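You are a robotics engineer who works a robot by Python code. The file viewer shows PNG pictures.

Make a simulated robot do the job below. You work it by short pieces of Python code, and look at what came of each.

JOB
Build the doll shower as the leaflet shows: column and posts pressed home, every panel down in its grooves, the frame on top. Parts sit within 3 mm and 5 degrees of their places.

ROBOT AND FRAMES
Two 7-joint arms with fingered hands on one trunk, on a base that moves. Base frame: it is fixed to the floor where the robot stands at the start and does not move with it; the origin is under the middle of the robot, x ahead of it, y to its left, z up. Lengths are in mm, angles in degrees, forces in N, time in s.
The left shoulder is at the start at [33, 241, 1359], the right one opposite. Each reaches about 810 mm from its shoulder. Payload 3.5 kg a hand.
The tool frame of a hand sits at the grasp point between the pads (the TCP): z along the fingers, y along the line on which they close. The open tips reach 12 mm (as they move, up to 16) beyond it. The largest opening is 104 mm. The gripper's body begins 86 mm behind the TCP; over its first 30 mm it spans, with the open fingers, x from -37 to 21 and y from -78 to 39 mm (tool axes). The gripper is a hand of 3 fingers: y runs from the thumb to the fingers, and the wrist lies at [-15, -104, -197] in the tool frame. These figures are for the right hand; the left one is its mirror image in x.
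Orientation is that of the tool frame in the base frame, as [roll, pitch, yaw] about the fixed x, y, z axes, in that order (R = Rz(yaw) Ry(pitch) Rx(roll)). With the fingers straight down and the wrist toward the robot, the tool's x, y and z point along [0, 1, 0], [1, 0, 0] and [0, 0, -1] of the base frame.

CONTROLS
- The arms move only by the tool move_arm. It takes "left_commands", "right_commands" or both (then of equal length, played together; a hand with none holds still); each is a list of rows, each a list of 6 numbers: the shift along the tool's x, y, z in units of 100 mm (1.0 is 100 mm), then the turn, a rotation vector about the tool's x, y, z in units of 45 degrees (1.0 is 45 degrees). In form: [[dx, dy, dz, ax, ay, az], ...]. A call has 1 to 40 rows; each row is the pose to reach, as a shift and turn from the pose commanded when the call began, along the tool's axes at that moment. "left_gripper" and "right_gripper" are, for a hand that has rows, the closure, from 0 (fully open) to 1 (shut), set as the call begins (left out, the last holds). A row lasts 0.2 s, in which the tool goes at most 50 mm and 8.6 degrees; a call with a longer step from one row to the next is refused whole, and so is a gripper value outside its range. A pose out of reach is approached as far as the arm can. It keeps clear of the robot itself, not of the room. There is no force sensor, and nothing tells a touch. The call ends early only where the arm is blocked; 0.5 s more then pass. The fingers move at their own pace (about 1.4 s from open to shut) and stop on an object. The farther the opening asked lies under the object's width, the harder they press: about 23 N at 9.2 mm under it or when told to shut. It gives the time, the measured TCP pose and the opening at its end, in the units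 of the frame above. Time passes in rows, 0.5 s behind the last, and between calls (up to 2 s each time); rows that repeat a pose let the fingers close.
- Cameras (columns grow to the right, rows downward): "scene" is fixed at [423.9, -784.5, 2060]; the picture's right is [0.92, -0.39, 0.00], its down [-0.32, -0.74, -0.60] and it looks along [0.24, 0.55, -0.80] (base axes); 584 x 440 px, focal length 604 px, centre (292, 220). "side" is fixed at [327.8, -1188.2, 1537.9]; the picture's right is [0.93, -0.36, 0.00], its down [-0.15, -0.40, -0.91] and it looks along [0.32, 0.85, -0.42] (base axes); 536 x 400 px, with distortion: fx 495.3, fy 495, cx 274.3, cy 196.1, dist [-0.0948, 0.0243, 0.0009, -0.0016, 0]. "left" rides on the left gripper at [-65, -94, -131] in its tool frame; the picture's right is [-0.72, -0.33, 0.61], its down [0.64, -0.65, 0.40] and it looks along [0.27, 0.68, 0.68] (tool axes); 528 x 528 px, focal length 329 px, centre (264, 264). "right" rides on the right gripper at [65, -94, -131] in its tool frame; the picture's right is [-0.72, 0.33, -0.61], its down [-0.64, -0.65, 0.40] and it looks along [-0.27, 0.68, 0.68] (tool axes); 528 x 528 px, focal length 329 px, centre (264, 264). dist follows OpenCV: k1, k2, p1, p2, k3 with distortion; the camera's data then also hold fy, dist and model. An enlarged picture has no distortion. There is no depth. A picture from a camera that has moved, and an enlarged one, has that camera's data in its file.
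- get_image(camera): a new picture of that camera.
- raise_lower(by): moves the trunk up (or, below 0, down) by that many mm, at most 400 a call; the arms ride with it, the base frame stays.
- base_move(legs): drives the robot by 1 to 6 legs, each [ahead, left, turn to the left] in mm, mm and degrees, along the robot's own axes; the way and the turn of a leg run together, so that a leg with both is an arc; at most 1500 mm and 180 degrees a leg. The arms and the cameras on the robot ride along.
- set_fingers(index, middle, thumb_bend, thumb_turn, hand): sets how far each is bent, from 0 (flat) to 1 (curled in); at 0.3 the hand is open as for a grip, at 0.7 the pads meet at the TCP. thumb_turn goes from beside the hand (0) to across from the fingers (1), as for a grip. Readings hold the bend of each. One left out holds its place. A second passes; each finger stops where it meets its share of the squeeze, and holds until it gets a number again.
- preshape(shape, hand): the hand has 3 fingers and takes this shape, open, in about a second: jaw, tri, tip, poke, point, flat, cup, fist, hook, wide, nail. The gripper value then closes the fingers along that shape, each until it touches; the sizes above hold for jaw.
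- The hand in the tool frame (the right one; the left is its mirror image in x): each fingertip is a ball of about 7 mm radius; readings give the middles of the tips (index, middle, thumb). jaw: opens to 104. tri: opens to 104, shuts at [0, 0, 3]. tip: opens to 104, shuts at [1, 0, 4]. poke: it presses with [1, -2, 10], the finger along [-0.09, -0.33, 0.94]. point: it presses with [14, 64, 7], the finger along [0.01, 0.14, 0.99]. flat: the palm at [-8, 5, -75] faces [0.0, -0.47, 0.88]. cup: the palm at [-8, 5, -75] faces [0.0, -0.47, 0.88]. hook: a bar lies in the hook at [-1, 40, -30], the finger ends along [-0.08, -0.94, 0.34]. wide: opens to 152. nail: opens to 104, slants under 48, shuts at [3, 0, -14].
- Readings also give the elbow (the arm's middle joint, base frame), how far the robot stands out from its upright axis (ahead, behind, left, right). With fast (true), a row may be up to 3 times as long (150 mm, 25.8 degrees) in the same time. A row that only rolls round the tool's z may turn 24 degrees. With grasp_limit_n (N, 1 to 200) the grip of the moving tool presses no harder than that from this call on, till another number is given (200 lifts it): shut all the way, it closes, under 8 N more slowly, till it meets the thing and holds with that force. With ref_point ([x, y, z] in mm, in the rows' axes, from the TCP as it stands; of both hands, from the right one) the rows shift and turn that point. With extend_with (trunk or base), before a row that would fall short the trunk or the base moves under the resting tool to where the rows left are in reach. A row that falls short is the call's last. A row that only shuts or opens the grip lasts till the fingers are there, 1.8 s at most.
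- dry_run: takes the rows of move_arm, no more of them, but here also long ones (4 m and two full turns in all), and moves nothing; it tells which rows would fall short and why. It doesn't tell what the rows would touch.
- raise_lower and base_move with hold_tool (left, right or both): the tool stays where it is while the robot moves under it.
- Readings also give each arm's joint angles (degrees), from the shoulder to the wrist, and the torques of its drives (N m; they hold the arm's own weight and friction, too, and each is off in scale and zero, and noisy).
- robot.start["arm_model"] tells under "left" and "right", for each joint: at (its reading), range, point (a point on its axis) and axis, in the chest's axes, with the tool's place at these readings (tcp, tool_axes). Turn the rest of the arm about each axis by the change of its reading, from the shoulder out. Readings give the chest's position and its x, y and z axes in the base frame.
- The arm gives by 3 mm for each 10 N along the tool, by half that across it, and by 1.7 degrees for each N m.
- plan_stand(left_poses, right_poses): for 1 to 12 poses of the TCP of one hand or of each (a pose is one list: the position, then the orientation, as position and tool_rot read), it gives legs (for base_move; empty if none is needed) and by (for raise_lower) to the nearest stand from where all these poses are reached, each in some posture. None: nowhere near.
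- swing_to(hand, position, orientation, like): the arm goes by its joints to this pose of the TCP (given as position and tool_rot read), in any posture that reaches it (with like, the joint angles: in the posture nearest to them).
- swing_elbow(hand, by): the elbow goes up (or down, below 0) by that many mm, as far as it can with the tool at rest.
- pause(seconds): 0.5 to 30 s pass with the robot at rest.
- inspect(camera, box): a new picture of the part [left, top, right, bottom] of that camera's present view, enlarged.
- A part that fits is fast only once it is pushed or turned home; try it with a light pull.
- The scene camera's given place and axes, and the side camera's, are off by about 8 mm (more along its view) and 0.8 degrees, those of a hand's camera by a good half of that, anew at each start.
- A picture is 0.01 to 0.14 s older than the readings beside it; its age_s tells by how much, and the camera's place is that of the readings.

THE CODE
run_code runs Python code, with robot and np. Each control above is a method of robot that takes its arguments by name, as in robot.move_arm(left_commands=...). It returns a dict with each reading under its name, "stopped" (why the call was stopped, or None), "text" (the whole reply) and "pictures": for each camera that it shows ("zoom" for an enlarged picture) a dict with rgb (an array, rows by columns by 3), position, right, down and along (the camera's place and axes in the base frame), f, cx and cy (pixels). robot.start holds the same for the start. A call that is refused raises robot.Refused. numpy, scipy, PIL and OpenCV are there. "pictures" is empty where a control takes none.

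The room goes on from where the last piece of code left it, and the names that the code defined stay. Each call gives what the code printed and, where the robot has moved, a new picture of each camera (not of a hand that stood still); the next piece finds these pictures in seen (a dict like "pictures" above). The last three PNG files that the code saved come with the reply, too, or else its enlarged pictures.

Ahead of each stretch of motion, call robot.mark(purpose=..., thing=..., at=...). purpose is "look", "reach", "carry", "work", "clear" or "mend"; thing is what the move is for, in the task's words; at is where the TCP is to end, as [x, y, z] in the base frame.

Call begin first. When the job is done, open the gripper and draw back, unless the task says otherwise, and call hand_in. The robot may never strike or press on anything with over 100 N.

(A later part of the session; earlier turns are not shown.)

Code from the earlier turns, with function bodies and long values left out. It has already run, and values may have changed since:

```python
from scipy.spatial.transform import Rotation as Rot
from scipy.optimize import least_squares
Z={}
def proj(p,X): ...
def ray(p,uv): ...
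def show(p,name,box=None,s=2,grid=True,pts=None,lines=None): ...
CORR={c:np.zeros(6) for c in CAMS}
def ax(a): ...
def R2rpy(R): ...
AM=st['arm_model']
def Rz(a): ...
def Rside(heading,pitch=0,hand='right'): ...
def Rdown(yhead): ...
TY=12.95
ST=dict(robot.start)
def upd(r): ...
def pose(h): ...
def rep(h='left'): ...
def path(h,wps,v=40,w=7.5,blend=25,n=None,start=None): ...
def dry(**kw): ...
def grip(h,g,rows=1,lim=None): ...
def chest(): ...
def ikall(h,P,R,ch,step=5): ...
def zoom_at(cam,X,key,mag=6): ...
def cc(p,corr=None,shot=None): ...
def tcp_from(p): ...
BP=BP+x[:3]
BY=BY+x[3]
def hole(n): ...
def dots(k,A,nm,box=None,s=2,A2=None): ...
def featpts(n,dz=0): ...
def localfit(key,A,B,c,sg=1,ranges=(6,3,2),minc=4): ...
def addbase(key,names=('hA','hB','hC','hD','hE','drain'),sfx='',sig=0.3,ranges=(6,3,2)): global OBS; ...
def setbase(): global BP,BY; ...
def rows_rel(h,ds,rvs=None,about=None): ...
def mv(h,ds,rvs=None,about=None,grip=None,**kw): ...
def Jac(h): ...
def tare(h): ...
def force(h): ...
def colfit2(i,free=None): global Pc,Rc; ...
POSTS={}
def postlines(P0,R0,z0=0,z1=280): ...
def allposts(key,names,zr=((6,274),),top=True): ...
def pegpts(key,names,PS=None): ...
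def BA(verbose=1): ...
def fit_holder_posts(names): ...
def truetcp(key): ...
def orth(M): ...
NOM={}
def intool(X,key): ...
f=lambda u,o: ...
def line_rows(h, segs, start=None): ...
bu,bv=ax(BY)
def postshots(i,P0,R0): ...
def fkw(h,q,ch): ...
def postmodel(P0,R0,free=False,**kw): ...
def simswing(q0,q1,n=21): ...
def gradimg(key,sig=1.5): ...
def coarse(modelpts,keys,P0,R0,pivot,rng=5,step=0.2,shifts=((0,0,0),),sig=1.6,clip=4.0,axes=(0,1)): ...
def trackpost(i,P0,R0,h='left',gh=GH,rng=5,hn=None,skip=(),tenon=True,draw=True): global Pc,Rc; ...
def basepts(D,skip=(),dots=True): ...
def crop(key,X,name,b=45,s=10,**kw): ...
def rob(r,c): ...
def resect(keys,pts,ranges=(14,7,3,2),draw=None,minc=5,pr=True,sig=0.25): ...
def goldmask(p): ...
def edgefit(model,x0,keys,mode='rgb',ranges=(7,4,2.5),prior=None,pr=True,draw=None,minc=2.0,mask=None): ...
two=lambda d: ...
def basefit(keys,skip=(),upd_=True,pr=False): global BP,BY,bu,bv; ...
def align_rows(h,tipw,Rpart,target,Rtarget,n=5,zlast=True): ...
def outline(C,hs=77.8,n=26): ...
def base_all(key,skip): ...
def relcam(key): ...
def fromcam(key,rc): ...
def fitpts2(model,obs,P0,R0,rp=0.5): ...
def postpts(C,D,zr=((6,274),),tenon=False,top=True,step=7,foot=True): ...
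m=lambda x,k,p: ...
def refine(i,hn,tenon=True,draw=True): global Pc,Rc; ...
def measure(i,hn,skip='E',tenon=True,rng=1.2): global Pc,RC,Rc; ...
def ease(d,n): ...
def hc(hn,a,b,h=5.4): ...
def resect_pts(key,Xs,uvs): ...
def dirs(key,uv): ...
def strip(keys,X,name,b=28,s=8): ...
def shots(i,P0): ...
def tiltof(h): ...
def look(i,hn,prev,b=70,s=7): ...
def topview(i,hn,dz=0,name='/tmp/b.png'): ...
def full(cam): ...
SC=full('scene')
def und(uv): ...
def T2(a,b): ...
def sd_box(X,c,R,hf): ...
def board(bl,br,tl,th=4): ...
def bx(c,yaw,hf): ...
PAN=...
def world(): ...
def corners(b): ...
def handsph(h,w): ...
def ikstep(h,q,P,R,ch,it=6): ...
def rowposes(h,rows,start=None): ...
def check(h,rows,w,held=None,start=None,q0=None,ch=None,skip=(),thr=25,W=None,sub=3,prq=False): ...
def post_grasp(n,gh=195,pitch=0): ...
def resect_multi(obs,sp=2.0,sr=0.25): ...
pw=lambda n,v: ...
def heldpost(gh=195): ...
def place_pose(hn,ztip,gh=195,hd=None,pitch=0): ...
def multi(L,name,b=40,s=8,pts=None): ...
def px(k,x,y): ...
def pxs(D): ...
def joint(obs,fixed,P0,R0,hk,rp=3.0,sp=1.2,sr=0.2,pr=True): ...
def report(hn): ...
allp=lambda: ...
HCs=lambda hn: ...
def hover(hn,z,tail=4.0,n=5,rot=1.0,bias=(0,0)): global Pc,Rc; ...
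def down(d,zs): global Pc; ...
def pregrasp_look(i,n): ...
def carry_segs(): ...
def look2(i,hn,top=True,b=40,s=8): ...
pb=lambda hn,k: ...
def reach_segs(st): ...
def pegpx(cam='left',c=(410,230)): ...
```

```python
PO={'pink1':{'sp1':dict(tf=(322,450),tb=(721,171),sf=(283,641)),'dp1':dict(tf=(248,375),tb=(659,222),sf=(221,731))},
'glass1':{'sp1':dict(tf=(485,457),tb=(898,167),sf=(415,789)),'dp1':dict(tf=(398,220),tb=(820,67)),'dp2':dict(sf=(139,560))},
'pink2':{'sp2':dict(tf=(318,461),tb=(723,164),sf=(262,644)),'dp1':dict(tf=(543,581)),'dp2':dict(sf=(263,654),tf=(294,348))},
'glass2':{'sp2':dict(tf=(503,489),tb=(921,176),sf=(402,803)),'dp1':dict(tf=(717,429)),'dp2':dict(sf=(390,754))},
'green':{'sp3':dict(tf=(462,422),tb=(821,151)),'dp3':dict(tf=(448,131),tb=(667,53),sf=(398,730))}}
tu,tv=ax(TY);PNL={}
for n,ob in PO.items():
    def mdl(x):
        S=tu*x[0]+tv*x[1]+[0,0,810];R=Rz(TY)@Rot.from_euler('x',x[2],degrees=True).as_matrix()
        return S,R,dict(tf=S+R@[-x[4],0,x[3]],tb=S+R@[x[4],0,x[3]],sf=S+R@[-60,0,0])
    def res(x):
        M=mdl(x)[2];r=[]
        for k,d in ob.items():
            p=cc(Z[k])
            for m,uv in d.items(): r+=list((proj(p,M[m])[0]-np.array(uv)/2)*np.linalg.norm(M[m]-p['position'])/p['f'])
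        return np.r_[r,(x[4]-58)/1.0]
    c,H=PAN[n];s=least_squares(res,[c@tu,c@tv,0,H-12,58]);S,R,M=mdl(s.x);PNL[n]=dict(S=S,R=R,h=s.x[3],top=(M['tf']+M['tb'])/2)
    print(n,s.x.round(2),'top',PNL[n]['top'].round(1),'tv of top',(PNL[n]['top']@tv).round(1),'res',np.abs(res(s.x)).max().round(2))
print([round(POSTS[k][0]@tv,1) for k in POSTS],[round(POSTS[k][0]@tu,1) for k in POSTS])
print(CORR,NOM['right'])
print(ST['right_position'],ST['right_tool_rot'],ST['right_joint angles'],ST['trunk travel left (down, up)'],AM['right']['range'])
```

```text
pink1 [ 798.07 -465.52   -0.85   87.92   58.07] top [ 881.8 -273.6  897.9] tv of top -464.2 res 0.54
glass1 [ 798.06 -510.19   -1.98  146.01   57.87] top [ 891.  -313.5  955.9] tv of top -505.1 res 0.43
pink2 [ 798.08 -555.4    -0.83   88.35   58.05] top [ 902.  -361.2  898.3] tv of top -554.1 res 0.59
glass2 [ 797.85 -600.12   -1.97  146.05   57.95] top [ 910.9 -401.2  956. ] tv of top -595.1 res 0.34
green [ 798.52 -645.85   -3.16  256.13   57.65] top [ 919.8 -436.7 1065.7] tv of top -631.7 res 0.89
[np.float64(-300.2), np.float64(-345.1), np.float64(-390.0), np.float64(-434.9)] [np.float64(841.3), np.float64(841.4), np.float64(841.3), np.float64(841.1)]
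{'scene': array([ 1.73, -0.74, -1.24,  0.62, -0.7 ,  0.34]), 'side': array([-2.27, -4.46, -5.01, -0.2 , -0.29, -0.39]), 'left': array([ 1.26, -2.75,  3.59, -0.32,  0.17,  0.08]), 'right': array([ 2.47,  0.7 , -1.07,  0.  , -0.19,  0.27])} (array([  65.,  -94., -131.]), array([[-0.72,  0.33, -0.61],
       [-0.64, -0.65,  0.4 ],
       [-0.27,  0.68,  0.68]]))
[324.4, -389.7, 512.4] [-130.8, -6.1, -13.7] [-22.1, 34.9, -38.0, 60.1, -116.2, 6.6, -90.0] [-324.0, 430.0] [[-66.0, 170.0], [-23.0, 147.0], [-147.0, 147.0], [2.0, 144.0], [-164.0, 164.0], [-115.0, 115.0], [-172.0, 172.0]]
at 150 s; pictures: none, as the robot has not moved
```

```python
nT=np.array([0.965,0.26,0]);nT/=np.linalg.norm(nT);tT=np.array([-nT[1],nT[0],0]);HT=np.degrees(np.arctan2(nT[1],nT[0]))
def chest_guess(x,y,h,dz):
    bow=np.interp(dz,[-300,-200,-130,0,300],[14.5,9.6,6.25,2.15,2.0]);fx=np.interp(dz,[-300,-200,-130,0,300],[90,60,40,12.5,12.5])
    return np.array([x,y,0])+Rz(h)@np.array([fx,0,1360+dz]),Rz(h)@Rot.from_euler('y',bow,degrees=True).as_matrix()
def stand(n,t,dh=0): p=nT*n+tT*t;return (p[0],p[1],HT+dh)
def sb(x,y,z): return BP+Rz(BY)@np.array([x,y,z],float)
def leanR(R,axis,a): return Rot.from_rotvec(np.radians(a)*np.array(axis)).as_matrix()@R
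def margins(h,P,R,ch,j6neg=True):
    o=[x for x in ikall(h,P,R,ch,10) if (x[0][5]<0)==j6neg]
    if not o: return None
    return max(o,key=lambda x:min(x[2],30)-0.02*abs(x[0][1]-40))
def tp(n,x0=0,dz=-6.5): return PNL[n]['top']+tu*x0+[0,0,dz]
TR={'greenL':('left',tp('green'),Rdown(TY-90)),'greenLup':('left',tp('green',0,300),Rdown(TY-45)),'pink1R':('right',tp('pink1',-28),leanR(Rdown(TY+90),tu,-10)),'pink1Rup':('right',tp('pink1',-28,200),Rdown(TY+90)),
    'glass2R':('right',tp('glass2'),Rdown(TY+90)),'pink2L':('left',tp('pink2',-28),Rdown(TY-90)),'glass1L':('left',tp('glass1'),Rdown(TY-90)),'frameR':('right',np.array([792,-247,808.]),Rdown(TY+90))}
SHW={'gTop':('left',sb(64,0,562),Rdown(BY)),'gBot':('left',sb(64,0,262),Rdown(BY)),'LglassTop':('left',sb(0,64,452),Rdown(BY-90)),'LpinkBot':('left',sb(-28,64,94),Rdown(BY-90)),
     'RglassTop':('right',sb(0,-64,452),Rdown(BY+90)),'RpinkBot':('right',sb(-28,-64,94),Rdown(BY+90)),'frame':('right',sb(0,-64,300),Rdown(BY+90))}
def ev(S,st,dz,pr=False):
    ch=chest_guess(*st,dz);out=[]
    for k,(h,P,R) in S.items():
        m=margins(h,P,R,ch);out.append(f"{k}:{'--' if m is None else round(m[2])}")
        if pr and m is not None: print('   ',k,m[0].round(0),'el',m[1].round(0),round(m[2]))
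    return ' '.join(out)
for dz in (-100,0,100):
    for t in (-450,-550,-650): print('tray',dz,t,ev(TR,stand(295,t),dz))
    for t in (60,160,260): print('shower',dz,t,ev(SHW,stand(295,t),dz))
```

```text
tray -100 -450 greenL:4 greenLup:-- pink1R:48 pink1Rup:47 glass2R:39 pink2L:22 glass1L:30 frameR:46
tray -100 -550 greenL:27 greenLup:19 pink1R:31 pink1Rup:40 glass2R:56 pink2L:40 glass1L:47 frameR:29
tray -100 -650 greenL:45 greenLup:37 pink1R:10 pink1Rup:21 glass2R:42 pink2L:56 glass1L:55 frameR:7
shower -100 60 gTop:31 gBot:53 LglassTop:11 LpinkBot:42 RglassTop:35 RpinkBot:37 frame:39
shower -100 160 gTop:21 gBot:37 LglassTop:16 LpinkBot:43 RglassTop:43 RpinkBot:53 frame:51
shower -100 260 gTop:-- gBot:17 LglassTop:-- LpinkBot:26 RglassTop:31 RpinkBot:50 frame:33
tray 0 -450 greenL:-- greenLup:0 pink1R:39 pink1Rup:54 glass2R:49 pink2L:3 glass1L:20 frameR:34
tray 0 -550 greenL:23 greenLup:25 pink1R:21 pink1Rup:38 glass2R:49 pink2L:31 glass1L:39 frameR:13
tray 0 -650 greenL:41 greenLup:43 pink1R:-- pink1Rup:19 glass2R:34 pink2L:46 glass1L:53 frameR:--
shower 0 60 gTop:41 gBot:49 LglassTop:20 LpinkBot:-- RglassTop:36 RpinkBot:28 frame:37
shower 0 160 gTop:28 gBot:33 LglassTop:24 LpinkBot:-- RglassTop:51 RpinkBot:45 frame:53
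shower 0 260 gTop:-- gBot:12 LglassTop:-- LpinkBot:-- RglassTop:37 RpinkBot:57 frame:49
tray 100 -450 greenL:-- greenLup:7 pink1R:23 pink1Rup:51 glass2R:40 pink2L:-- glass1L:-- frameR:--
tray 100 -550 greenL:16 greenLup:28 pink1R:-- pink1Rup:35 glass2R:38 pink2L:-- glass1L:24 frameR:--
tray 100 -650 greenL:36 greenLup:46 pink1R:-- pink1Rup:15 glass2R:19 pink2L:22 glass1L:38 frameR:--
shower 100 60 gTop:49 gBot:45 LglassTop:27 LpinkBot:-- RglassTop:37 RpinkBot:-- frame:34
shower 100 160 gTop:33 gBot:28 LglassTop:33 LpinkBot:-- RglassTop:51 RpinkBot:30 frame:50
shower 100 260 gTop:12 gBot:-- LglassTop:-- LpinkBot:-- RglassTop:45 RpinkBot:40 frame:56
at 150 s; pictures: none, as the robot has not moved
```

```python
for dz in (-130,-70):
    print(dz);print(ev(TR,stand(290,-560),dz,True));print(ev(SHW,stand(290,110),dz,True))
ch=chest_guess(*stand(290,-560),-130)
for k in ('pink1Rup','pink1R'):
    h,P,R=TR[k];print(k,[(x[0].round(0).tolist(),round(x[1][2])) for x in ikall(h,P,R,ch,20)])
```

```text
-130
    greenL [101.   6. -91.  72. 113. -58. -32.] el [ 712. -135. 1252.] 29
    greenLup [138.  -5. -87.  46. 115. -80.  12.] el [ 650. -214. 1426.] 18
    pink1R [ 79.   7. -88.  75.  83. -60. -22.] el [ 827. -615. 1137.] 30
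    pink1Rup [108.  15. -93.  85. 114. -56. -21.] el [ 842. -653. 1286.] 38
    glass2R [ 83.  34. -86.  90. 101. -56. -39.] el [ 834. -754. 1168.] 54
    pink2L [ 80.  20. -93.  84.  97. -48. -36.] el [ 672.  -69. 1145.] 43
    glass1L [ 89.  26. -95.  84. 109. -52. -44.] el [ 663.  -40. 1190.] 49
    frameR [ 66.   6. -92.  76.  74. -43. -21.] el [ 798. -615. 1074.] 29
greenL:29 greenLup:18 pink1R:30 pink1Rup:38 glass2R:54 pink2L:43 glass1L:49 frameR:29
    gTop [132.   3. -86.  38.  96. -87.  20.] el [ 486.  479. 1408.] 26
    gBot [100.  22. -89.  87.  65. -67.  51.] el [ 503.  590. 1246.] 45
    LglassTop [ 122.    8. -107.   21.  151. -108.  -82.] el [ 511.  514. 1350.] 7
    LpinkBot [ 81.  28. -89.  62. 119. -71. -85.] el [ 477.  612. 1154.] 44
    RglassTop [126.  18. -94.  72. 126. -68. -17.] el [ 638.  -34. 1373.] 38
    RpinkBot [ 81.  24. -94.  90.  78. -43.  -5.] el [ 663.  -55. 1148.] 47
    frame [105.  24. -89.  88. 103. -58.  -9.] el [ 671.  -56. 1271.] 47
gTop:26 gBot:45 LglassTop:7 LpinkBot:44 RglassTop:38 RpinkBot:47 frame:47
-70
    greenL [ 93.   5. -94.  67. 112. -54. -37.] el [ 702. -146. 1278.] 28
    greenLup [128.  -0. -86.  60. 107. -74.  19.] el [ 657. -184. 1458.] 23
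    pink1R [ 71.   3. -90.  64.  83. -55. -31.] el [ 799. -602. 1168.] 26
    pink1Rup [ 93.  14. -87.  83. 102. -58. -23.] el [ 835. -652. 1283.] 37
    glass2R [ 75.  30. -87.  82. 100. -53. -47.] el [ 817. -741. 1198.] 53
    pink2L [ 72.  16. -94.  73.  99. -45. -46.] el [ 659.  -94. 1173.] 39
    glass1L [ 74.  23. -85.  75. 100. -56. -50.] el [ 648.  -62. 1191.] 46
    frameR [ 59.   0. -92.  59.  81. -38. -36.] el [ 762. -596. 1111.] 23
greenL:28 greenLup:23 pink1R:26 pink1Rup:37 glass2R:53 pink2L:39 glass1L:46 frameR:23
    gTop [126.   9. -91.  53.  96. -79.  28.] el [ 478.  513. 1446.] 32
    gBot [ 91.  21. -91.  83.  60. -62.  51.] el [ 495.  580. 1273.] 44
    LglassTop [ 113.   13.  -98.   33.  140. -100.  -81.] el [ 499.  542. 1380.] 15
    LpinkBot [ 73.  20. -89.  45. 120. -71. -95.] el [ 479.  571. 1184.] 43
    RglassTop [112.  20. -87.  77. 113. -67. -14.] el [ 648.  -41. 1380.] 43
    RpinkBot [ 66.  20. -85.  79.  74. -44. -16.] el [ 629.  -45. 1150.] 43
    frame [ 96.  24. -91.  86.  99. -53. -11.] el [ 662.  -55. 1297.] 47
gTop:32 gBot:44 LglassTop:15 LpinkBot:43 RglassTop:43 RpinkBot:43 frame:47
pink1Rup [([137.0, 1.0, -136.0, 85.0, 0.0, 36.0, 118.0], 1410), ([127.0, 9.0, -120.0, 85.0, 148.0, -40.0, -40.0], 1369), ([127.0, 9.0, -120.0, 85.0, -32.0, 40.0, 140.0], 1369), ([114.0, 14.0, -102.0, 85.0, 124.0, -50.0, -26.0], 1316), ([114.0, 14.0, -102.0, 85.0, -56.0, 50.0, 154.0], 1316), ([101.0, 15.0, -84.0, 85.0, 105.0, -62.0, -19.0], 1256), ([101.0, 15.0, -84.0, 85.0, -75.0, 62.0, 161.0], 1256), ([88.0, 11.0, -66.0, 85.0, 90.0, -76.0, -17.0], 1197), ([88.0, 11.0, -66.0, 85.0, -90.0, 76.0, 163.0], 1197), ([77.0, 4.0, -49.0, 85.0, 76.0, -90.0, -18.0], 1147), ([77.0, 4.0, -49.0, 85.0, -104.0, 90.0, 162.0], 1147), ([69.0, -6.0, -34.0, 85.0, 61.0, -103.0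, -23.0], 1110), ([69.0, -6.0, -34.0, 85.0, -119.0, 103.0, 157.0], 1110), ([63.0, -17.0, -20.0, 85.0, 44.0, -114.0, -32.0], 1092), ([63.0, -17.0, -20.0, 85.0, -136.0, 114.0, 148.0], 1092)]
pink1R [([110.0, -7.0, -139.0, 75.0, 150.0, -26.0, -46.0], 1277), ([110.0, -7.0, -139.0, 75.0, -30.0, 26.0, 134.0], 1277), ([101.0, 1.0, -123.0, 75.0, 119.0, -35.0, -29.0], 1237), ([101.0, 1.0, -123.0, 75.0, -61.0, 35.0, 151.0], 1237), ([90.0, 6.0, -106.0, 75.0, 99.0, -47.0, -23.0], 1188), ([90.0, 6.0, -106.0, 75.0, -81.0, 47.0, 157.0], 1188), ([79.0, 7.0, -88.0, 75.0, 83.0, -60.0, -22.0], 1137), ([79.0, 7.0, -88.0, 75.0, -97.0, 60.0, 158.0], 1137), ([67.0, 5.0, -71.0, 75.0, 69.0, -72.0, -26.0], 1088), ([67.0, 5.0, -71.0, 75.0, -111.0, 72.0, 154.0], 1088), ([57.0, -0.0, -54.0, 75.0, 55.0, -83.0, -32.0], 1048), ([57.0, -0.0, -54.0, 75.0, -125.0, 83.0, 148.0], 1048), ([48.0, -8.0, -39.0, 75.0, 40.0, -92.0, -40.0], 1022), ([48.0, -8.0, -39.0, 75.0, -140.0, 92.0, 140.0], 1022), ([42.0, -18.0, -24.0, 75.0, 23.0, -99.0, -51.0], 1013), ([42.0, -18.0, -24.0, 75.0, -157.0, 99.0, 129.0], 1013)]
at 150 s; pictures: none, as the robot has not moved
```

```python
PAN={n:None for n in PNL}
HT_=dict(pink1=100,glass1=158,pink2=100,glass2=158,green=268)
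INRACK=list(PNL)
_world0=world
def world():
    global PAN
    PAN={};W=_world0()
    for n in INRACK: p=PNL[n];W[n]=(p['S']+p['R']@[0,0,p['h']/2],p['R'],np.array([60,1.5,p['h']/2]))
    W['tray']=bx([835,-305,797],TY,[150,215,12])
    W['right_stuff']=bx(nT*900+tT*-1150+[0,0,920],HT,[200,330,135])
    return W
def checkq(h,q0,q1,w,ch=None,thr=60,n=25):
    ch=ch or chest();W=world();S,nm=handsph(h,w);nm=np.array(nm+['fore']*6);out={};Ps=[]
    for i,t in enumerate(np.linspace(0,1,n)):
        P,R,pts=fkw(h,np.array(q0)*(1-t)+np.array(q1)*t,ch);wr=P+R@np.array([15 if h=='left' else -15,-104,-197]);Ps.append(P)
        X=np.r_[S[:,:3]@R.T+P,[wr+(pts[3]-wr)*u for u in np.linspace(0.15,1,6)]];r=np.r_[S[:,3],np.linspace(38,52,6)]
        for k,b in W.items():
            d=(sd_box(X,*b)-r).min()
            if d<thr and(k not in out or d<out[k][0]): out[k]=(round(d),i)
    Ps=np.array(Ps);u=(Ps[-1]-Ps[0])/np.linalg.norm(Ps[-1]-Ps[0]);dev=np.linalg.norm(np.cross(Ps-Ps[0],u),axis=1).max()
    print('  jointpath',out,'dev %.0f sink %.0f'%(dev,min(Ps[0,2],Ps[-1,2])-Ps[:,2].min()),'mid',Ps[[6,12,18]].round(0).tolist())
def relp(a,l,z,st=None):
    x,y,h=st or ST['robot x, y, heading'];return np.array([x,y,0])+Rz(h)@np.array([a,l,z],float)
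hd=ST['robot x, y, heading'][2]
for (a,l,z,yw) in [(330,-330,1050,45),(300,-300,980,45),(350,-300,1100,60),(280,-380,950,30)]:
    P=relp(a,l,z);R=Rdown(hd+yw);o=[x for x in ikall('right',P,R,chest(),15) if x[0][5]<0];print((a,l,z,yw),len(o))
    for x in o[::2]:
        print(' ',x[0].round(0),'el',x[1].round(0),round(x[2]),end='');checkq('right',ST['right_joint angles'],x[0],104)
```

```text
(330, -330, 1050, 45) 13
  [ 117.  -22.  103.  136.  -85. -107. -156.] el [ 592. -238. 1323.] 1  jointpath {'table': (-70, 4), 'tray': (-18, 4), 'pink2': (44, 5), 'glass2': (39, 6), 'green': (22, 6), 'right_stuff': (14, 7)} dev 352 sink 0 mid [[858.0, -494.0, 966.0], [639.0, -714.0, 1298.0], [473.0, -681.0, 1113.0]]
  [ 142.  -11.  124.  136.  -94.  -78. -156.] el [ 537. -289. 1433.] 8  jointpath {'table': (-34, 4), 'tray': (-22, 4), 'pink2': (58, 4), 'green': (20, 6), 'glass2': (21, 5), 'right_stuff': (11, 6)} dev 445 sink 0 mid [[885.0, -531.0, 1038.0], [565.0, -762.0, 1387.0], [404.0, -720.0, 1113.0]]
  [ 162.    7.  138.  136. -106.  -50. -150.] el [ 456. -377. 1491.] 8  jointpath {'table': (-39, 3), 'tray': (-22, 4), 'glass2': (39, 4), 'green': (9, 5), 'right_stuff': (-5, 6)} dev 539 sink 0 mid [[897.0, -564.0, 1100.0], [468.0, -790.0, 1462.0], [314.0, -738.0, 1088.0]]
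  [ 32. 118. -37. 136. 121. -32. -29.] el [ 281. -596. 1351.] 8  jointpath {'tray': (-12, 12), 'table': (11, 12)} dev 286 sink 0 mid [[616.0, -514.0, 667.0], [736.0, -585.0, 842.0], [713.0, -545.0, 958.0]]
  [104. 104. -92. 136. 101. -59. -14.] el [ 272. -622. 1221.] 8  jointpath {'table': (-56, 8), 'tray': (-20, 10), 'green': (22, 11), 'glass2': (53, 10)} dev 308 sink 0 mid [[713.0, -446.0, 708.0], [832.0, -531.0, 913.0], [760.0, -545.0, 1000.0]]
  [ 150.  109. -129.  136.   96.  -73.  -12.] el [ 284. -615. 1155.] 8  jointpath {'table': (-59, 7), 'tray': (-21, 8), 'glass2': (39, 8), 'green': (6, 9), 'right_stuff': (30, 14)} dev 319 sink 0 mid [[765.0, -434.0, 750.0], [864.0, -564.0, 995.0], [745.0, -615.0, 1050.0]]
  [   6.   50.   32.  136.   87. -102.  -11.] el [ 339. -563. 1045.] 8  jointpath {'table': (43, 13), 'tray': (38, 14)} dev 311 sink 0 mid [[634.0, -540.0, 688.0], [684.0, -656.0, 821.0], [690.0, -563.0, 915.0]]
(300, -300, 980, 45) 0
(350, -300, 1100, 60) 11
  [ 140.  -23.  117.  129. -101.  -94. -152.] el [ 536. -230. 1415.] 0  jointpath {'table': (-48, 4), 'tray': (-13, 4), 'pink2': (51, 5), 'green': (4, 6), 'glass2': (15, 5), 'right_stuff': (8, 7)} dev 410 sink 0 mid [[882.0, -515.0, 1012.0], [617.0, -740.0, 1342.0], [488.0, -686.0, 1126.0]]
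  [ 161.   -7.  138.  129. -114.  -68. -144.] el [ 466. -307. 1491.] 9  jointpath {'table': (-38, 3), 'tray': (-24, 4), 'pink2': (56, 4), 'glass2': (40, 4), 'green': (5, 5), 'right_stuff': (-20, 6)} dev 507 sink 0 mid [[895.0, -561.0, 1080.0], [520.0, -793.0, 1407.0], [415.0, -722.0, 1096.0]]
  [ 12. 129. -14. 129. 155. -37. -60.] el [ 324. -561. 1413.] 9  jointpath {'table': (50, 12)} dev 349 sink 0 mid [[600.0, -578.0, 674.0], [720.0, -668.0, 862.0], [717.0, -581.0, 989.0]]
  [ 25. 103. -11. 129. 123. -55. -31.] el [ 320. -617. 1298.] 15  jointpath {'table': (5, 11), 'tray': (26, 12)} dev 349 sink 0 mid [[634.0, -549.0, 678.0], [752.0, -643.0, 860.0], [749.0, -562.0, 983.0]]
  [ 18.  77.  12. 129. 107. -81. -18.] el [ 354. -618. 1174.] 15  jointpath {'table': (14, 11), 'tray': (33, 12)} dev 354 sink 0 mid [[641.0, -552.0, 684.0], [734.0, -659.0, 845.0], [745.0, -559.0, 961.0]]
  [  31.   52.   14.  129.   96. -108.  -13.] el [ 416. -564. 1075.] 7  jointpath {'table': (-8, 11), 'tray': (-2, 11), 'green': (58, 18)} dev 340 sink 0 mid [[669.0, -532.0, 698.0], [740.0, -630.0, 834.0], [746.0, -512.0, 947.0]]
(280, -380, 950, 30) 14
  [  -8.   20.   49.  139.   66. -109.  -32.] el [ 264. -447.  956.] 5  jointpath {} dev 246 sink 0 mid [[610.0, -516.0, 676.0], [606.0, -651.0, 779.0], [583.0, -592.0, 831.0]]
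  [ 117.    3.  122.  139.  -73.  -90. -172.] el [ 602. -367. 1319.] 0  jointpath {'table': (-53, 4), 'tray': (-12, 4), 'glass2': (54, 5), 'green': (46, 5), 'right_stuff': (2, 6)} dev 416 sink 0 mid [[856.0, -555.0, 996.0], [551.0, -783.0, 1353.0], [326.0, -744.0, 1084.0]]
  [ 36. 119. -70. 139.  85. -10.  -6.] el [ 261. -598. 1340.] 5  jointpath {'tray': (51, 15)} dev 198 sink 0 mid [[560.0, -458.0, 634.0], [653.0, -509.0, 765.0], [626.0, -521.0, 863.0]]
  [  93.  119. -108.  139.   83.  -39.  -13.] el [ 192. -598. 1225.] 5  jointpath {'table': (-15, 11), 'tray': (-17, 12)} dev 259 sink 0 mid [[654.0, -444.0, 675.0], [753.0, -542.0, 844.0], [669.0, -599.0, 920.0]]
  [ 117.  125. -122.  139.   81.  -53.  -16.] el [ 177. -583. 1160.] 5  jointpath {'table': (-33, 9), 'tray': (-15, 10)} dev 276 sink 0 mid [[694.0, -456.0, 703.0], [784.0, -591.0, 907.0], [661.0, -664.0, 964.0]]
  [ 134.  133. -129.  139.   78.  -67.  -19.] el [ 178. -558. 1097.] 5  jointpath {'table': (-26, 7), 'tray': (-14, 6), 'right_stuff': (57, 11)} dev 286 sink 0 mid [[727.0, -478.0, 736.0], [795.0, -651.0, 980.0], [627.0, -728.0, 1007.0]]
  [ 148.  142. -132.  139.   75.  -81.  -22.] el [ 193. -526. 1040.] 5  jointpath {'table': (-25, 7), 'tray': (2, 7), 'right_stuff': (43, 9)} dev 307 sink 0 mid [[756.0, -504.0, 773.0], [787.0, -710.0, 1059.0], [574.0, -781.0, 1043.0]]
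at 150 s; pictures: none, as the robot has not moved
```

```python
TS=stand(290,-560);chT=chest_guess(*TS,-130)
for qw in ([-20,45,-20,125,75,-25,-25],[-10,50,-25,130,80,-30,-25],[-15,55,-30,125,80,-25,-25],[0,55,-30,132,85,-35,-25],[-25,45,-10,130,75,-25,-25]):
    P,R,pts=fkw('right',qw,chest());print(qw,'rel',(Rz(-hd)@(P-relp(0,0,0))).round(0),'z axis',R[:,2].round(2),'y',R[:,1].round(2),'el',pts[3].round(0))
    checkq('right',ST['right_joint angles'],qw,104)
    Pw,Rw,_=fkw('right',qw,chT);h,P1,R1=TR['pink1Rup'];h,P2,R2=TR['pink1R']
    rows=path('right',[(P1,R1),(P2+[0,0,60],R2)],start=(Pw,Rw));W=world();W.pop('green')
    check('right',rows,30,start=(Pw,Rw),q0=qw,ch=chT,W=W,thr=50)
```

```text
[-20, 45, -20, 125, 75, -25, -25] rel [ 285. -113.  836.] z axis [ 0.02  0.58 -0.81] y [0.78 0.5  0.38] el [ 242. -528. 1018.]
  jointpath {'tray': (47, 22), 'table': (55, 22)} dev 157 sink 0 mid [[480.0, -387.0, 582.0], [550.0, -392.0, 638.0], [564.0, -319.0, 697.0]]
check 16 rows: glass1/thumb 6@16, tray/thumb 16@1, tray/finger 23@1, right_stuff/fore 36@10, glass1/finger 37@7, pink1/finger 42@16, glass2/finger 43@5, glass1/egg 44@16, table/finger 47@1, table/thumb 47@1 | q end [ 65.   1. -57.  79.  62. -86. -25.] err 0.0
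[-10, 50, -25, 130, 80, -30, -25] rel [284. -88. 886.] z axis [-0.04  0.6  -0.8 ] y [0.65 0.62 0.44] el [ 283. -545. 1025.]
  jointpath {'table': (33, 20), 'tray': (25, 20)} dev 194 sink 0 mid [[508.0, -388.0, 594.0], [591.0, -388.0, 662.0], [600.0, -302.0, 732.0]]
check 15 rows: glass1/thumb 6@15, right_stuff/fore 38@9, pink1/finger 42@15, glass1/egg 44@15, glass1/finger 49@6 | q end [ 67.   3. -60.  79.  65. -84. -24.] err 0.0
[-15, 55, -30, 125, 80, -25, -25] rel [ 240. -117.  821.] z axis [-0.15  0.53 -0.83] y [0.72 0.63 0.27] el [ 271. -561. 1046.]
  jointpath {} dev 172 sink 0 mid [[480.0, -395.0, 583.0], [546.0, -399.0, 636.0], [544.0, -324.0, 690.0]]
check 17 rows: glass1/thumb 6@17, tray/finger 13@1, right_stuff/fore 38@11, tray/thumb 40@3, pink1/finger 42@17, glass1/finger 43@8, table/finger 44@1, glass1/egg 44@17 | q end [ 66.   3. -60.  79.  65. -84. -24.] err 0.0
[0, 55, -30, 132, 85, -35, -25] rel [279. -86. 910.] z axis [-0.11  0.56 -0.82] y [0.54 0.73 0.42] el [ 320. -561. 1041.]
  jointpath {'table': (15, 19), 'tray': (6, 19)} dev 226 sink 0 mid [[533.0, -393.0, 603.0], [624.0, -394.0, 680.0], [625.0, -301.0, 755.0]]
check 14 rows: glass1/thumb 6@14, right_stuff/fore 39@13, pink1/finger 42@14, glass1/egg 44@14 | q end [ 69.   4. -63.  79.  68. -82. -23.] err 0.0
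[-25, 45, -10, 130, 75, -25, -25] rel [ 307. -139.  873.] z axis [ 0.14  0.57 -0.81] y [0.77 0.45 0.45] el [ 227. -532. 1027.]
  jointpath {'table': (47, 21), 'tray': (33, 21)} dev 161 sink 0 mid [[487.0, -395.0, 590.0], [562.0, -410.0, 656.0], [584.0, -344.0, 727.0]]
check 15 rows: glass1/thumb 6@15, glass2/finger 33@5, right_stuff/fore 36@10, pink1/finger 42@15, glass1/egg 44@15, tray/thumb 45@1, glass2/thumb 48@6 | q end [ 64.   1. -57.  79.  62. -86. -25.] err 0.0
at 150 s; pictures: none, as the robot has not moved
```

```python
rng=np.random.default_rng(0);qr=np.array(ST['right_joint angles']);C=[];ch=chest();O=relp(0,0,0);W=world();tb=[W['table'],W['tray']]
for _ in range(6000):
    q=rng.uniform([-50,10,-40,90,45,-60,-70],[30,80,60,136,110,-18,10]);P,R,pts=fkw('right',q,ch);r=Rz(-hd)@(P-O)
    if not(230<r[0]<400 and -450<r[1]<-230 and r[2]>940): continue
    Ps=np.array([fkw('right',qr*(1-t)+q*t,ch)[0] for t in np.linspace(0,1,11)]);u=(Ps[-1]-Ps[0])/np.linalg.norm(Ps[-1]-Ps[0]);dev=np.linalg.norm(np.cross(Ps-Ps[0],u),axis=1).max()
    cl=min(sd_box(Ps,*b).min() for b in tb);ang=np.degrees(Rot.from_matrix(R.T@Rdown(hd+88)).magnitude())
    C.append((dev,cl,ang,q,r))
C.sort(key=lambda c:c[0]+0.7*c[2]);print(len(C))
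for c in C[:8]: print(np.round(c[:3]),c[3].round(0),c[4].round(0))
```

```text
134
[131. 122.  69.] [-34.  26.  38. 132.  66. -36. -69.] [ 373. -432.  945.]
[121. 105.  88.] [-36.  20.  33. 131.  77. -21. -53.] [ 377. -397.  952.]
[127.  98.  85.] [-38.  25.  30. 135.  73. -20. -41.] [ 378. -357.  963.]
[145.  95.  87.] [-38.  34.  23. 131.  92. -21. -33.] [ 371. -291.  949.]
[166. 144.  74.] [-48.  46.  43. 123. 107. -20. -65.] [ 386. -439.  976.]
[167. 121.  77.] [-44.  51.  36. 128.  61. -28.  -5.] [ 390. -407.  945.]
[159.  72.  92.] [-28.  13.  33. 134.  91. -33. -46.] [ 385. -319. 1000.]
[165.  66.  93.] [-30.  13.  26. 134. 109. -36. -51.] [ 366. -250. 1014.]
at 150 s; pictures: none, as the robot has not moved
```

```python
def xfer(P,R,sfrom,sto):
    A=Rz(sto[2]-sfrom[2]);return np.array([sto[0],sto[1],0])+A@(np.array(P)-[sfrom[0],sfrom[1],0]),A@R
cur=ST['robot x, y, heading']
Pq,Rq=xfer(tp('green',0,60),Rdown(TY-90),TS,cur);print(Pq)
Pn,Rn=pose('left');st=(Pn-[0,0,3],Rn)
def segsA(st):
    Rm=Rside(-25,35,'left');Rm2=leanR(Rdown(cur[2]+5),[0,1,0],-12)
    return [([(st[0]-bu*36,st[1]),(np.array([650,250,1000]),Rside(-18,8,'left')),(np.array([700,110,1030]),Rside(-50,45,'left')),(np.array([730,-40,1075]),Rside(-95,80,'left')),(Pq,Rq)],dict(v=42,w=7.8,blend=14))]
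rows=line_rows('left',segsA(st),start=st);print(len(rows))
q=check('left',rows,35,start=st,prq=True,thr=40)
r=dry(left=rows)
```

```text
[ 742.1  -186.78 1125.74]
31
    3 [643. 297. 995.] [-31.   2.  13. 135. -61. -24. 157.] el [158. 176. 972.] err 0.0
    6 [ 661.  220. 1006.] [-31.  29.   2. 144. -33. -45. 136.] el [ 183.  308. 1002.] err 17.3
    9 [ 684.  153. 1021.] [ -8.  46. -11. 144.  -5. -72. 116.] el [ 297.  372. 1013.] err 61.5
    12 [ 704.   89. 1036.] [ 26.  41. -26. 144.  17. -93.  97.] el [ 426.  345. 1014.] err 15.2
    15 [ 716.   28. 1055.] [  48.   32.  -38.  137.   29. -103.   82.] el [ 514.  302. 1044.] err 0.0
    18 [ 729.  -33. 1073.] [  66.   22.  -49.  121.   40. -106.   68.] el [ 578.  249. 1098.] err 0.0
    21 [ 733.  -74. 1087.] [ 72.  19. -51. 113.  50. -96.  49.] el [ 593.  235. 1121.] err 0.0
    24 [ 736. -113. 1100.] [ 75.  15. -51. 103.  61. -88.  25.] el [ 604.  211. 1138.] err 0.0
    27 [ 739. -151. 1113.] [ 80.   7. -52.  87.  72. -85.  -1.] el [ 615.  171. 1161.] err 0.0
    30 [ 742. -184. 1125.] [ 86.  -2. -52.  70.  81. -88. -25.] el [ 618.  123. 1189.] err 0.0
    31 [ 742. -187. 1126.] [ 86.  -3. -52.  68.  81. -88. -27.] el [ 618.  118. 1192.] err 0.0
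check 31 rows: postD/finger 10@1, postD/thumb 12@1 | q end [ 86.  -3. -52.  68.  81. -88. -27.] err 0.0
dry: left hand would fall short: row 6, 7, 8, 9, 10, 11, 12, 13, 14, 15, 16, 17, 18, 19, 20, 21, 22, 23, 24, 25 (row 6: joint 4 at its end (1 is at the shoulder); short by 17.0 mm and 5.0 degrees; another posture of the arm reaches the last pose; with extend_with the robot looks for a place from which the rows are in reach)
left fingertips at the last pose, as now bent (base frame): [[733.0, -194.0, 1125.0], [750.0, -195.0, 1126.0], [741.0, -172.0, 1127.0]]
at 150 s; pictures: scene, side
```

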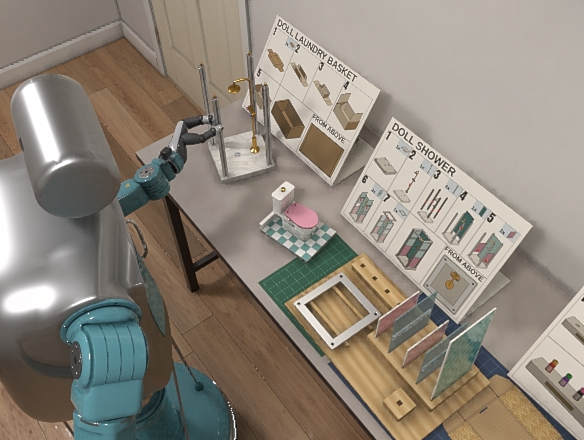

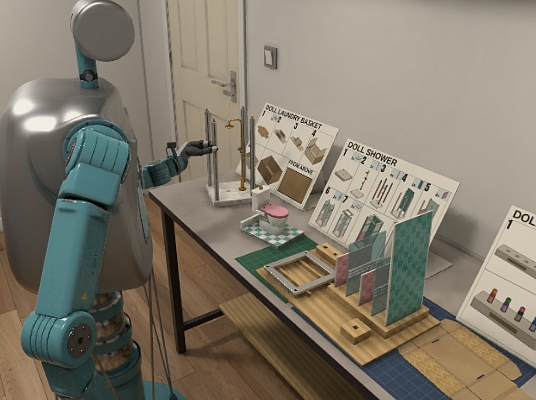

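```python
def segsA(st):
    return [([(st[0]-bu*36,st[1]),(np.array([655,262,995]),Rside(-16,0,'left')),(np.array([745,170,1010]),Rside(-36,8,'left')),(np.array([790,40,1040]),Rside(-72,30,'left')),(np.array([775,-90,1080]),Rside(-125,62,'left')),(Pq,Rq)],dict(v=44,w=8.0,blend=14))]
rows=line_rows('left',segsA(st),start=st);print(len(rows))
q=check('left',rows,35,start=st,prq=True,thr=40)
r=dry(left=rows)
```

```text
30
    3 [647. 294. 993.] [-30.  -1.  15. 133. -65. -18. 162.] el [164. 160. 968.] err 0.0
    6 [ 713.  203. 1005.] [-20.  26.  -2. 134. -39. -33. 146.] el [225. 292. 972.] err 0.0
    9 [ 761.  125. 1020.] [  4.  48. -20. 131. -11. -41. 134.] el [ 338.  375. 1016.] err 0.0
    12 [ 785.   53. 1037.] [ 37.  54. -43. 124.  23. -42. 112.] el [ 437.  390. 1072.] err 0.0
    15 [ 785.    0. 1052.] [ 59.  50. -57. 116.  51. -43.  83.] el [ 499.  375. 1113.] err 0.0
    18 [ 780.  -49. 1067.] [ 74.  40. -65. 105.  72. -51.  54.] el [ 553.  333. 1145.] err 0.0
    21 [ 773.  -95. 1083.] [ 84.  27. -67.  91.  85. -62.  31.] el [ 596.  271. 1176.] err 0.0
    24 [ 761. -131. 1099.] [ 87.  18. -67.  84.  91. -67.   8.] el [ 613.  226. 1193.] err 0.0
    27 [ 749. -166. 1116.] [ 92.   8. -67.  74.  95. -73. -14.] el [ 622.  174. 1215.] err 0.0
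    30 [ 742. -187. 1126.] [ 95.   2. -67.  68.  97. -77. -27.] el [ 622.  141. 1231.] err 0.0
check 30 rows: postD/finger 6@4, postD/thumb 12@1 | q end [ 95.   2. -67.  68.  97. -77. -27.] err 0.0
dry: every row is in reach
left fingertips at the last pose, as now bent (base frame): [[733.0, -194.0, 1125.0], [750.0, -195.0, 1126.0], [741.0, -172.0, 1127.0]]
at 150 s; pictures: scene, side
```

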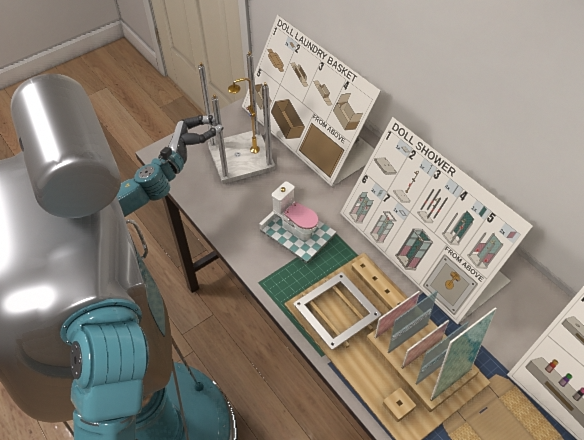

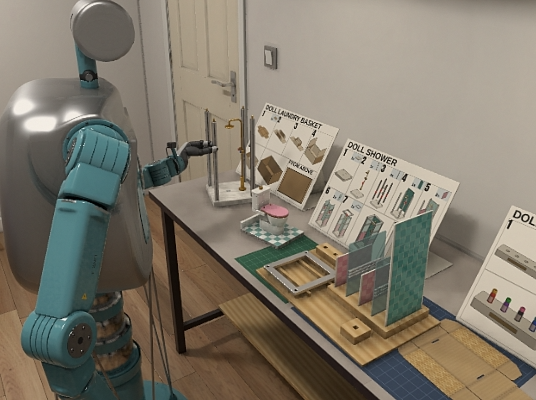

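```python
mv('left',[[0,0,-1.8],[0,0,-3.5]])
robot.mark(purpose='clear',thing='post',at=[639,324,991])
grip('left',0.65)
def segsA(st):
    return [([(st[0]-bu*40,st[1]),(np.array([640,250,995]),Rside(-16,0,'left')),(np.array([745,160,1010]),Rside(-36,8,'left')),(np.array([790,40,1040]),Rside(-72,30,'left')),(np.array([775,-90,1080]),Rside(-125,62,'left')),(Pq,Rq)],dict(v=42,w=8.0,blend=12))]
rows=line_rows('left',segsA(pose('left')))
check('left',rows,35,thr=30);r=dry(left=rows)
if 'every row' in r['text']:
    robot.mark(purpose='reach',thing='tall green panel',at=[float(v) for v in tp('green')])
    upd(robot.move_arm(left_commands=rows));rep()
    zoom_at('scene',BP,'sc59c',6);zoom_at('side',BP,'sd59c',6);basefit(['sc59c','sd59c'],'EBCAD');basefit(['sc59c','sd59c'],'EBCAD');print(BP,BY)
    zoom_at('scene',BP+[0,0,270],'sc59',6);zoom_at('side',BP+[0,0,270],'sd59',6)
```

```text
check 30 rows: postD/finger 10@1, postD/thumb 12@1 | q end [ 95.   2. -67.  68.  97. -77. -27.] err 0.0
dry: every row is in reach
left fingertips at the last pose, as now bent (base frame): [[732.0, -212.0, 1123.0], [750.0, -212.0, 1123.0], [742.0, -159.0, 1124.0]]
t 158.1 left [740.1, -185.6, 1126.7] [-180.0, 0.1, -2.6] w 35.3 
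  q [94.9, 2.5, -68.0, 68.5, 97.5, -76.9, -27.1] tq [14.21, 0.6, 6.45, 0.95, 0.34, 0.59, 0.02] elbow [622.5, 144.6, 1233.3] 
  tips [[-6.9, 26.3, 4.4], [10.8, 24.8, 3.3], [0.8, -26.6, 3.1]] base [258.5, -81.6, -0.5] chest [297.6, -82.2, 1231.4] [0.1074, -0.0008, 0.9942]
base shift [-0.14  0.14 -0.   -0.28]
base shift [-0.  0. -0.  0.]
[745.12 379.79 800.35] -3.632511552536721
at 158 s; pictures: scene, left, side, 699_zoom.png, 700_zoom.png, 701_zoom.png
```

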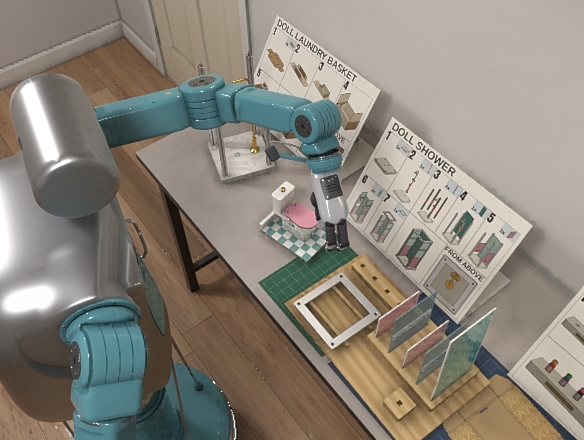

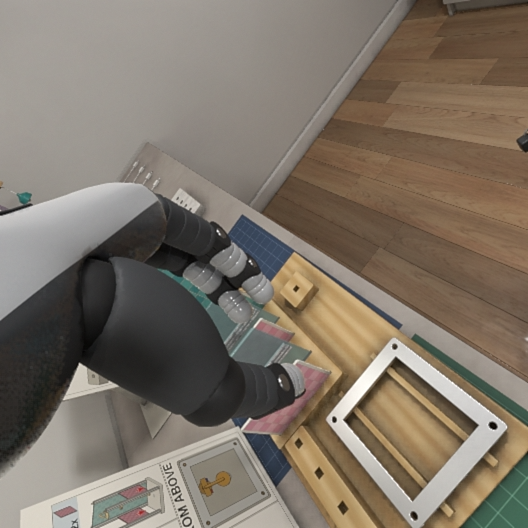

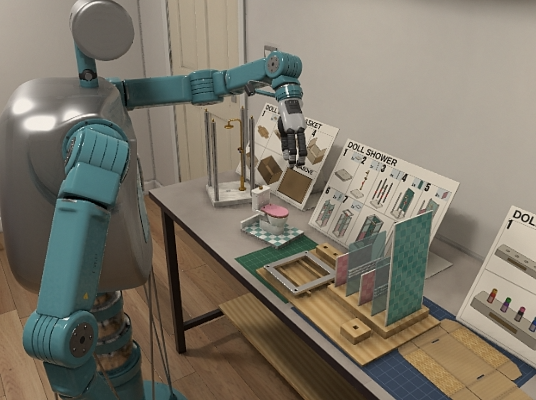

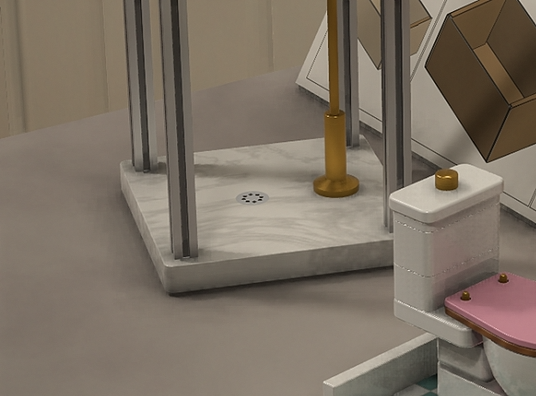

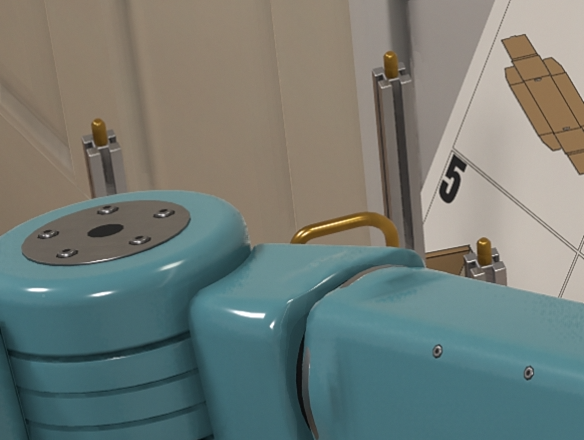

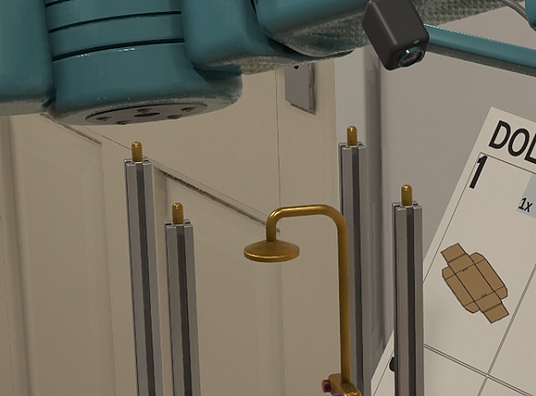

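```python
qw=[-34,26,36,132,68,-36,-55]
checkq('right',ST['right_joint angles'],qw,104,thr=120)
P,R,pts=fkw('right',qw,chest());print(P,R2rpy(R),pts[3])
Pw,Rw,_=fkw('right',qw,chT);h,P1,R1=TR['pink1Rup'];h,P2,R2=TR['pink1R']
rows=path('right',[(Pw+[20,40,120],None),(P1-[0,0,60],R1),(P2+[0,0,70],R2)],start=(Pw,Rw));W=world();W.pop('green')
check('right',rows,30,start=(Pw,Rw),q0=qw,ch=chT,W=W,thr=50,prq=True)
robot.mark(purpose='reach',thing='pink panel',at=[float(v) for v in P])
try:
    upd(robot.swing_to(hand='right',position=[float(v) for v in P],orientation=[float(v) for v in R2rpy(R)],like=[float(v) for v in qw]));rep('right')
except robot.Refused as e: print('refused',e)
```

```text
jointpath {'table': (78, 18), 'tray': (53, 19)} dev 139 sink 0 mid [[523.0, -437.0, 609.0], [595.0, -537.0, 710.0], [616.0, -558.0, 802.0]]
[ 627.73 -487.9   942.12] [149.08  25.96 109.91] [ 162.88 -469.29 1012.71]
    3 [ 901. -736. 1006.] [-27.  30.  39. 141.  59. -48. -37.] el [ 474. -872. 1003.] err 0.0
    6 [ 903. -660. 1057.] [ -9.  44.  28. 144.  53. -65. -16.] el [ 573. -902. 1022.] err 22.7
    9 [ 888. -544. 1051.] [ 27.  48. -11. 143.  54. -78.  -6.] el [ 699. -867. 1043.] err 0.0
    12 [ 873. -428. 1045.] [ 50.  28. -33. 126.  58. -89.  -9.] el [ 778. -754. 1046.] err 0.0
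    15 [ 859. -313. 1038.] [ 62.   9. -44.  98.  64. -91. -19.] el [ 805. -638. 1077.] err 0.0
    18 [ 855. -280.  970.] [ 64.   0. -53.  81.  61. -90. -25.] el [ 796. -593. 1081.] err 0.0
    19 [ 855. -280.  961.] [ 64.   0. -53.  80.  60. -89. -26.] el [ 795. -591. 1080.] err 0.0
check 19 rows: right_stuff/finger -12@4, right_stuff/thumb -1@8, glass1/thumb 9@19, right_stuff/fore 37@15, right_stuff/egg 40@9, right_stuff/palm 47@3 | q end [ 64.   0. -53.  80.  60. -89. -26.] err 0.0
t 162.4 right [627.0, -486.6, 941.5] [149.1, 26.0, 109.8] w 103.5 
  q [-35.3, 27.6, 35.5, 132.2, 67.1, -34.1, -53.1] tq [-0.82, 6.3, 3.4, 5.13, 0.22, 0.66, 0.06] elbow [159.7, -476.2, 1021.1] 
  tips [[6.1, 58.4, 3.5], [-10.5, 59.2, 4.1], [0.0, -58.7, 2.0]] base [258.5, -81.6, -0.5] chest [298.0, -81.5, 1231.2] [0.108, -0.0007, 0.9941]
at 162 s; pictures: scene, right, side
```

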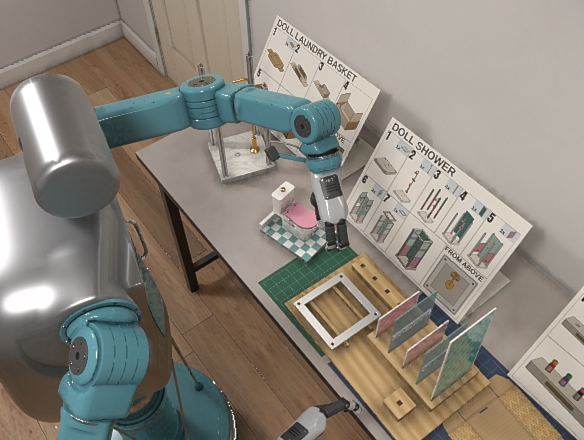

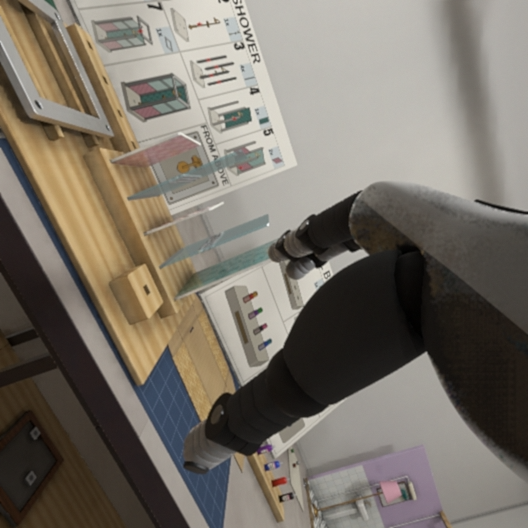

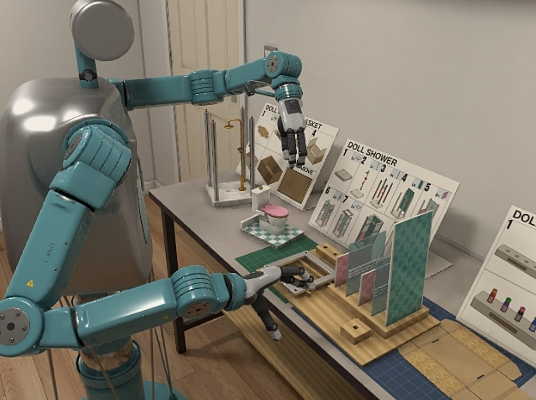

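```python
pr=full('right');c=cc(pr)
for nm,uv,z in [('bottle1',(268,450),830),('bottle4',(285,497),830),('leaflet BR',(272,450),785),('house',(310,480),785),('house2',(318,527),785)]:
    o,d=ray(c,uv);X=o+d*(z-o[2])/d[2];print(nm,X.round(0),'n,t',(X@nT).round(0),(X@tT).round(0))
o,d=ray(cc(SC),(508,375));X=o+d*(785-o[2])/d[2];print('leaflet3 BL',X.round(0),(X@nT).round(0),(X@tT).round(0))
def leg_to(st):
    x,y,h=ST['robot x, y, heading'];th=st[2]-h;d=Rz(-h)@np.array([st[0]-x,st[1]-y,0]);a=np.radians(th)/2
    d=Rz(-th/2)@d*(a/np.sin(a) if abs(a)>1e-6 else 1);return [float(d[0]),float(d[1]),float(th)]
_world1=world
def world():
    W=_world1();W.pop('right_stuff',None)
    bl=nT*862+tT*-760+[0,0,785];W['lf3']=board(bl,bl-tT*430,bl+nT*150+[0,0,262]);W['polish']=bx(nT*760+tT*-1380+[0,0,825],HT,[130,220,40])
    return W
def checkdrive(st,hands,n=14,thr=60,dz=0):
    x,y,h=ST['robot x, y, heading'];l=leg_to(st);W=world();out={};p=np.array([x,y,0.]);hh=h;cur=(x,y,h)
    for i in range(n):
        p=p+Rz(hh+l[2]/n/2)@np.array([l[0],l[1],0])/n;hh+=l[2]/n;s=(p[0],p[1],hh)
        for hn,(w,held) in hands.items():
            P,R=xfer(*pose(hn),cur,s);S,nm=handsph(hn,w)
            if held is not None: S=np.r_[S,held]
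            el=xfer(np.array(ST[hn+'_elbow']),R,cur,s)[0];wr=P+R@np.array([15 if hn=='left' else -15,-104,-197])
            X=np.r_[S[:,:3]@R.T+P,[wr+(el-wr)*u for u in np.linspace(0.15,1,6)]];r=np.r_[S[:,3],np.linspace(38,55,6)]
            for k,b in W.items():
                d=(sd_box(X,*b)-r).min()
                if d<thr and((hn,k) not in out or d<out[hn,k][0]): out[hn,k]=(round(d),i)
    print('drive',np.round(l,1),out)
checkdrive(TS,dict(left=(35,None),right=(104,None)),thr=110)
```

```text
bottle1 [ 977. -745.  830.] n,t 749.0 -974.0
bottle4 [ 978. -827.  830.] n,t 729.0 -1053.0
leaflet BR [1169. -854.  785.] n,t 906.0 -1129.0
house [ 1477. -1151.   785.] n,t 1127.0 -1496.0
house2 [ 1353. -1198.   785.] n,t 994.0 -1509.0
leaflet3 BL [1058. -474.  785.] 899.0 -733.0
drive [ 117.5 -403.    15.6] {('left', 'green'): (50, 12)}
at 162 s; pictures: none, as the robot has not moved
```

```python
_world2=world
def world():
    W=_world2();bl=nT*899+tT*-733+[0,0,785];W['lf3']=board(bl,bl-tT*420,bl+nT*150+[0,0,262]);W['polish']=bx(nT*780+tT*-1090+[0,0,815],HT,[110,150,30]);return W
robot.mark(purpose='reach',thing='tall green panel',at=[float(v) for v in tp('green')])
upd(robot.base_move(legs=[leg_to(TS)]));rep();rep('right');print(TS)
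Z['l60f']=full('left')
```

```text
t 165.3 left [918.9, -428.8, 1127.0] [180.0, 0.0, 13.2] w 35.3 
  q [95.0, 2.6, -67.9, 68.7, 97.4, -76.8, -27.0] tq [14.46, 0.2, 6.31, 0.84, 0.43, 0.51, 0.06] elbow [716.3, -143.9, 1230.6] 
  tips [[-6.9, 26.3, 4.4], [10.8, 24.8, 3.3], [0.8, -26.6, 3.1]] base [428.9, -459.5, 15.6] chest [464.5, -448.7, 1231.3] [0.1043, 0.0285, 0.9941]
t 165.3 right [891.8, -749.7, 942.1] [149.2, 26.0, 125.7] w 103.5 
  q [-35.3, 27.6, 35.5, 132.2, 67.1, -34.1, -53.2] tq [-1.42, 5.79, 3.68, 4.51, 0.29, 0.81, 0.02] elbow [441.6, -864.5, 1020.2] 
  tips [[6.1, 58.4, 3.5], [-10.5, 59.2, 4.1], [0.0, -58.7, 2.0]] base [428.9, -459.5, 15.6] chest [464.5, -448.7, 1231.3] [0.1043, 0.0285, 0.9941]
(np.float64(425.70017236099295), np.float64(-465.27342848245786), np.float64(15.079133974961133))
at 165 s; pictures: scene, right, left, side
```

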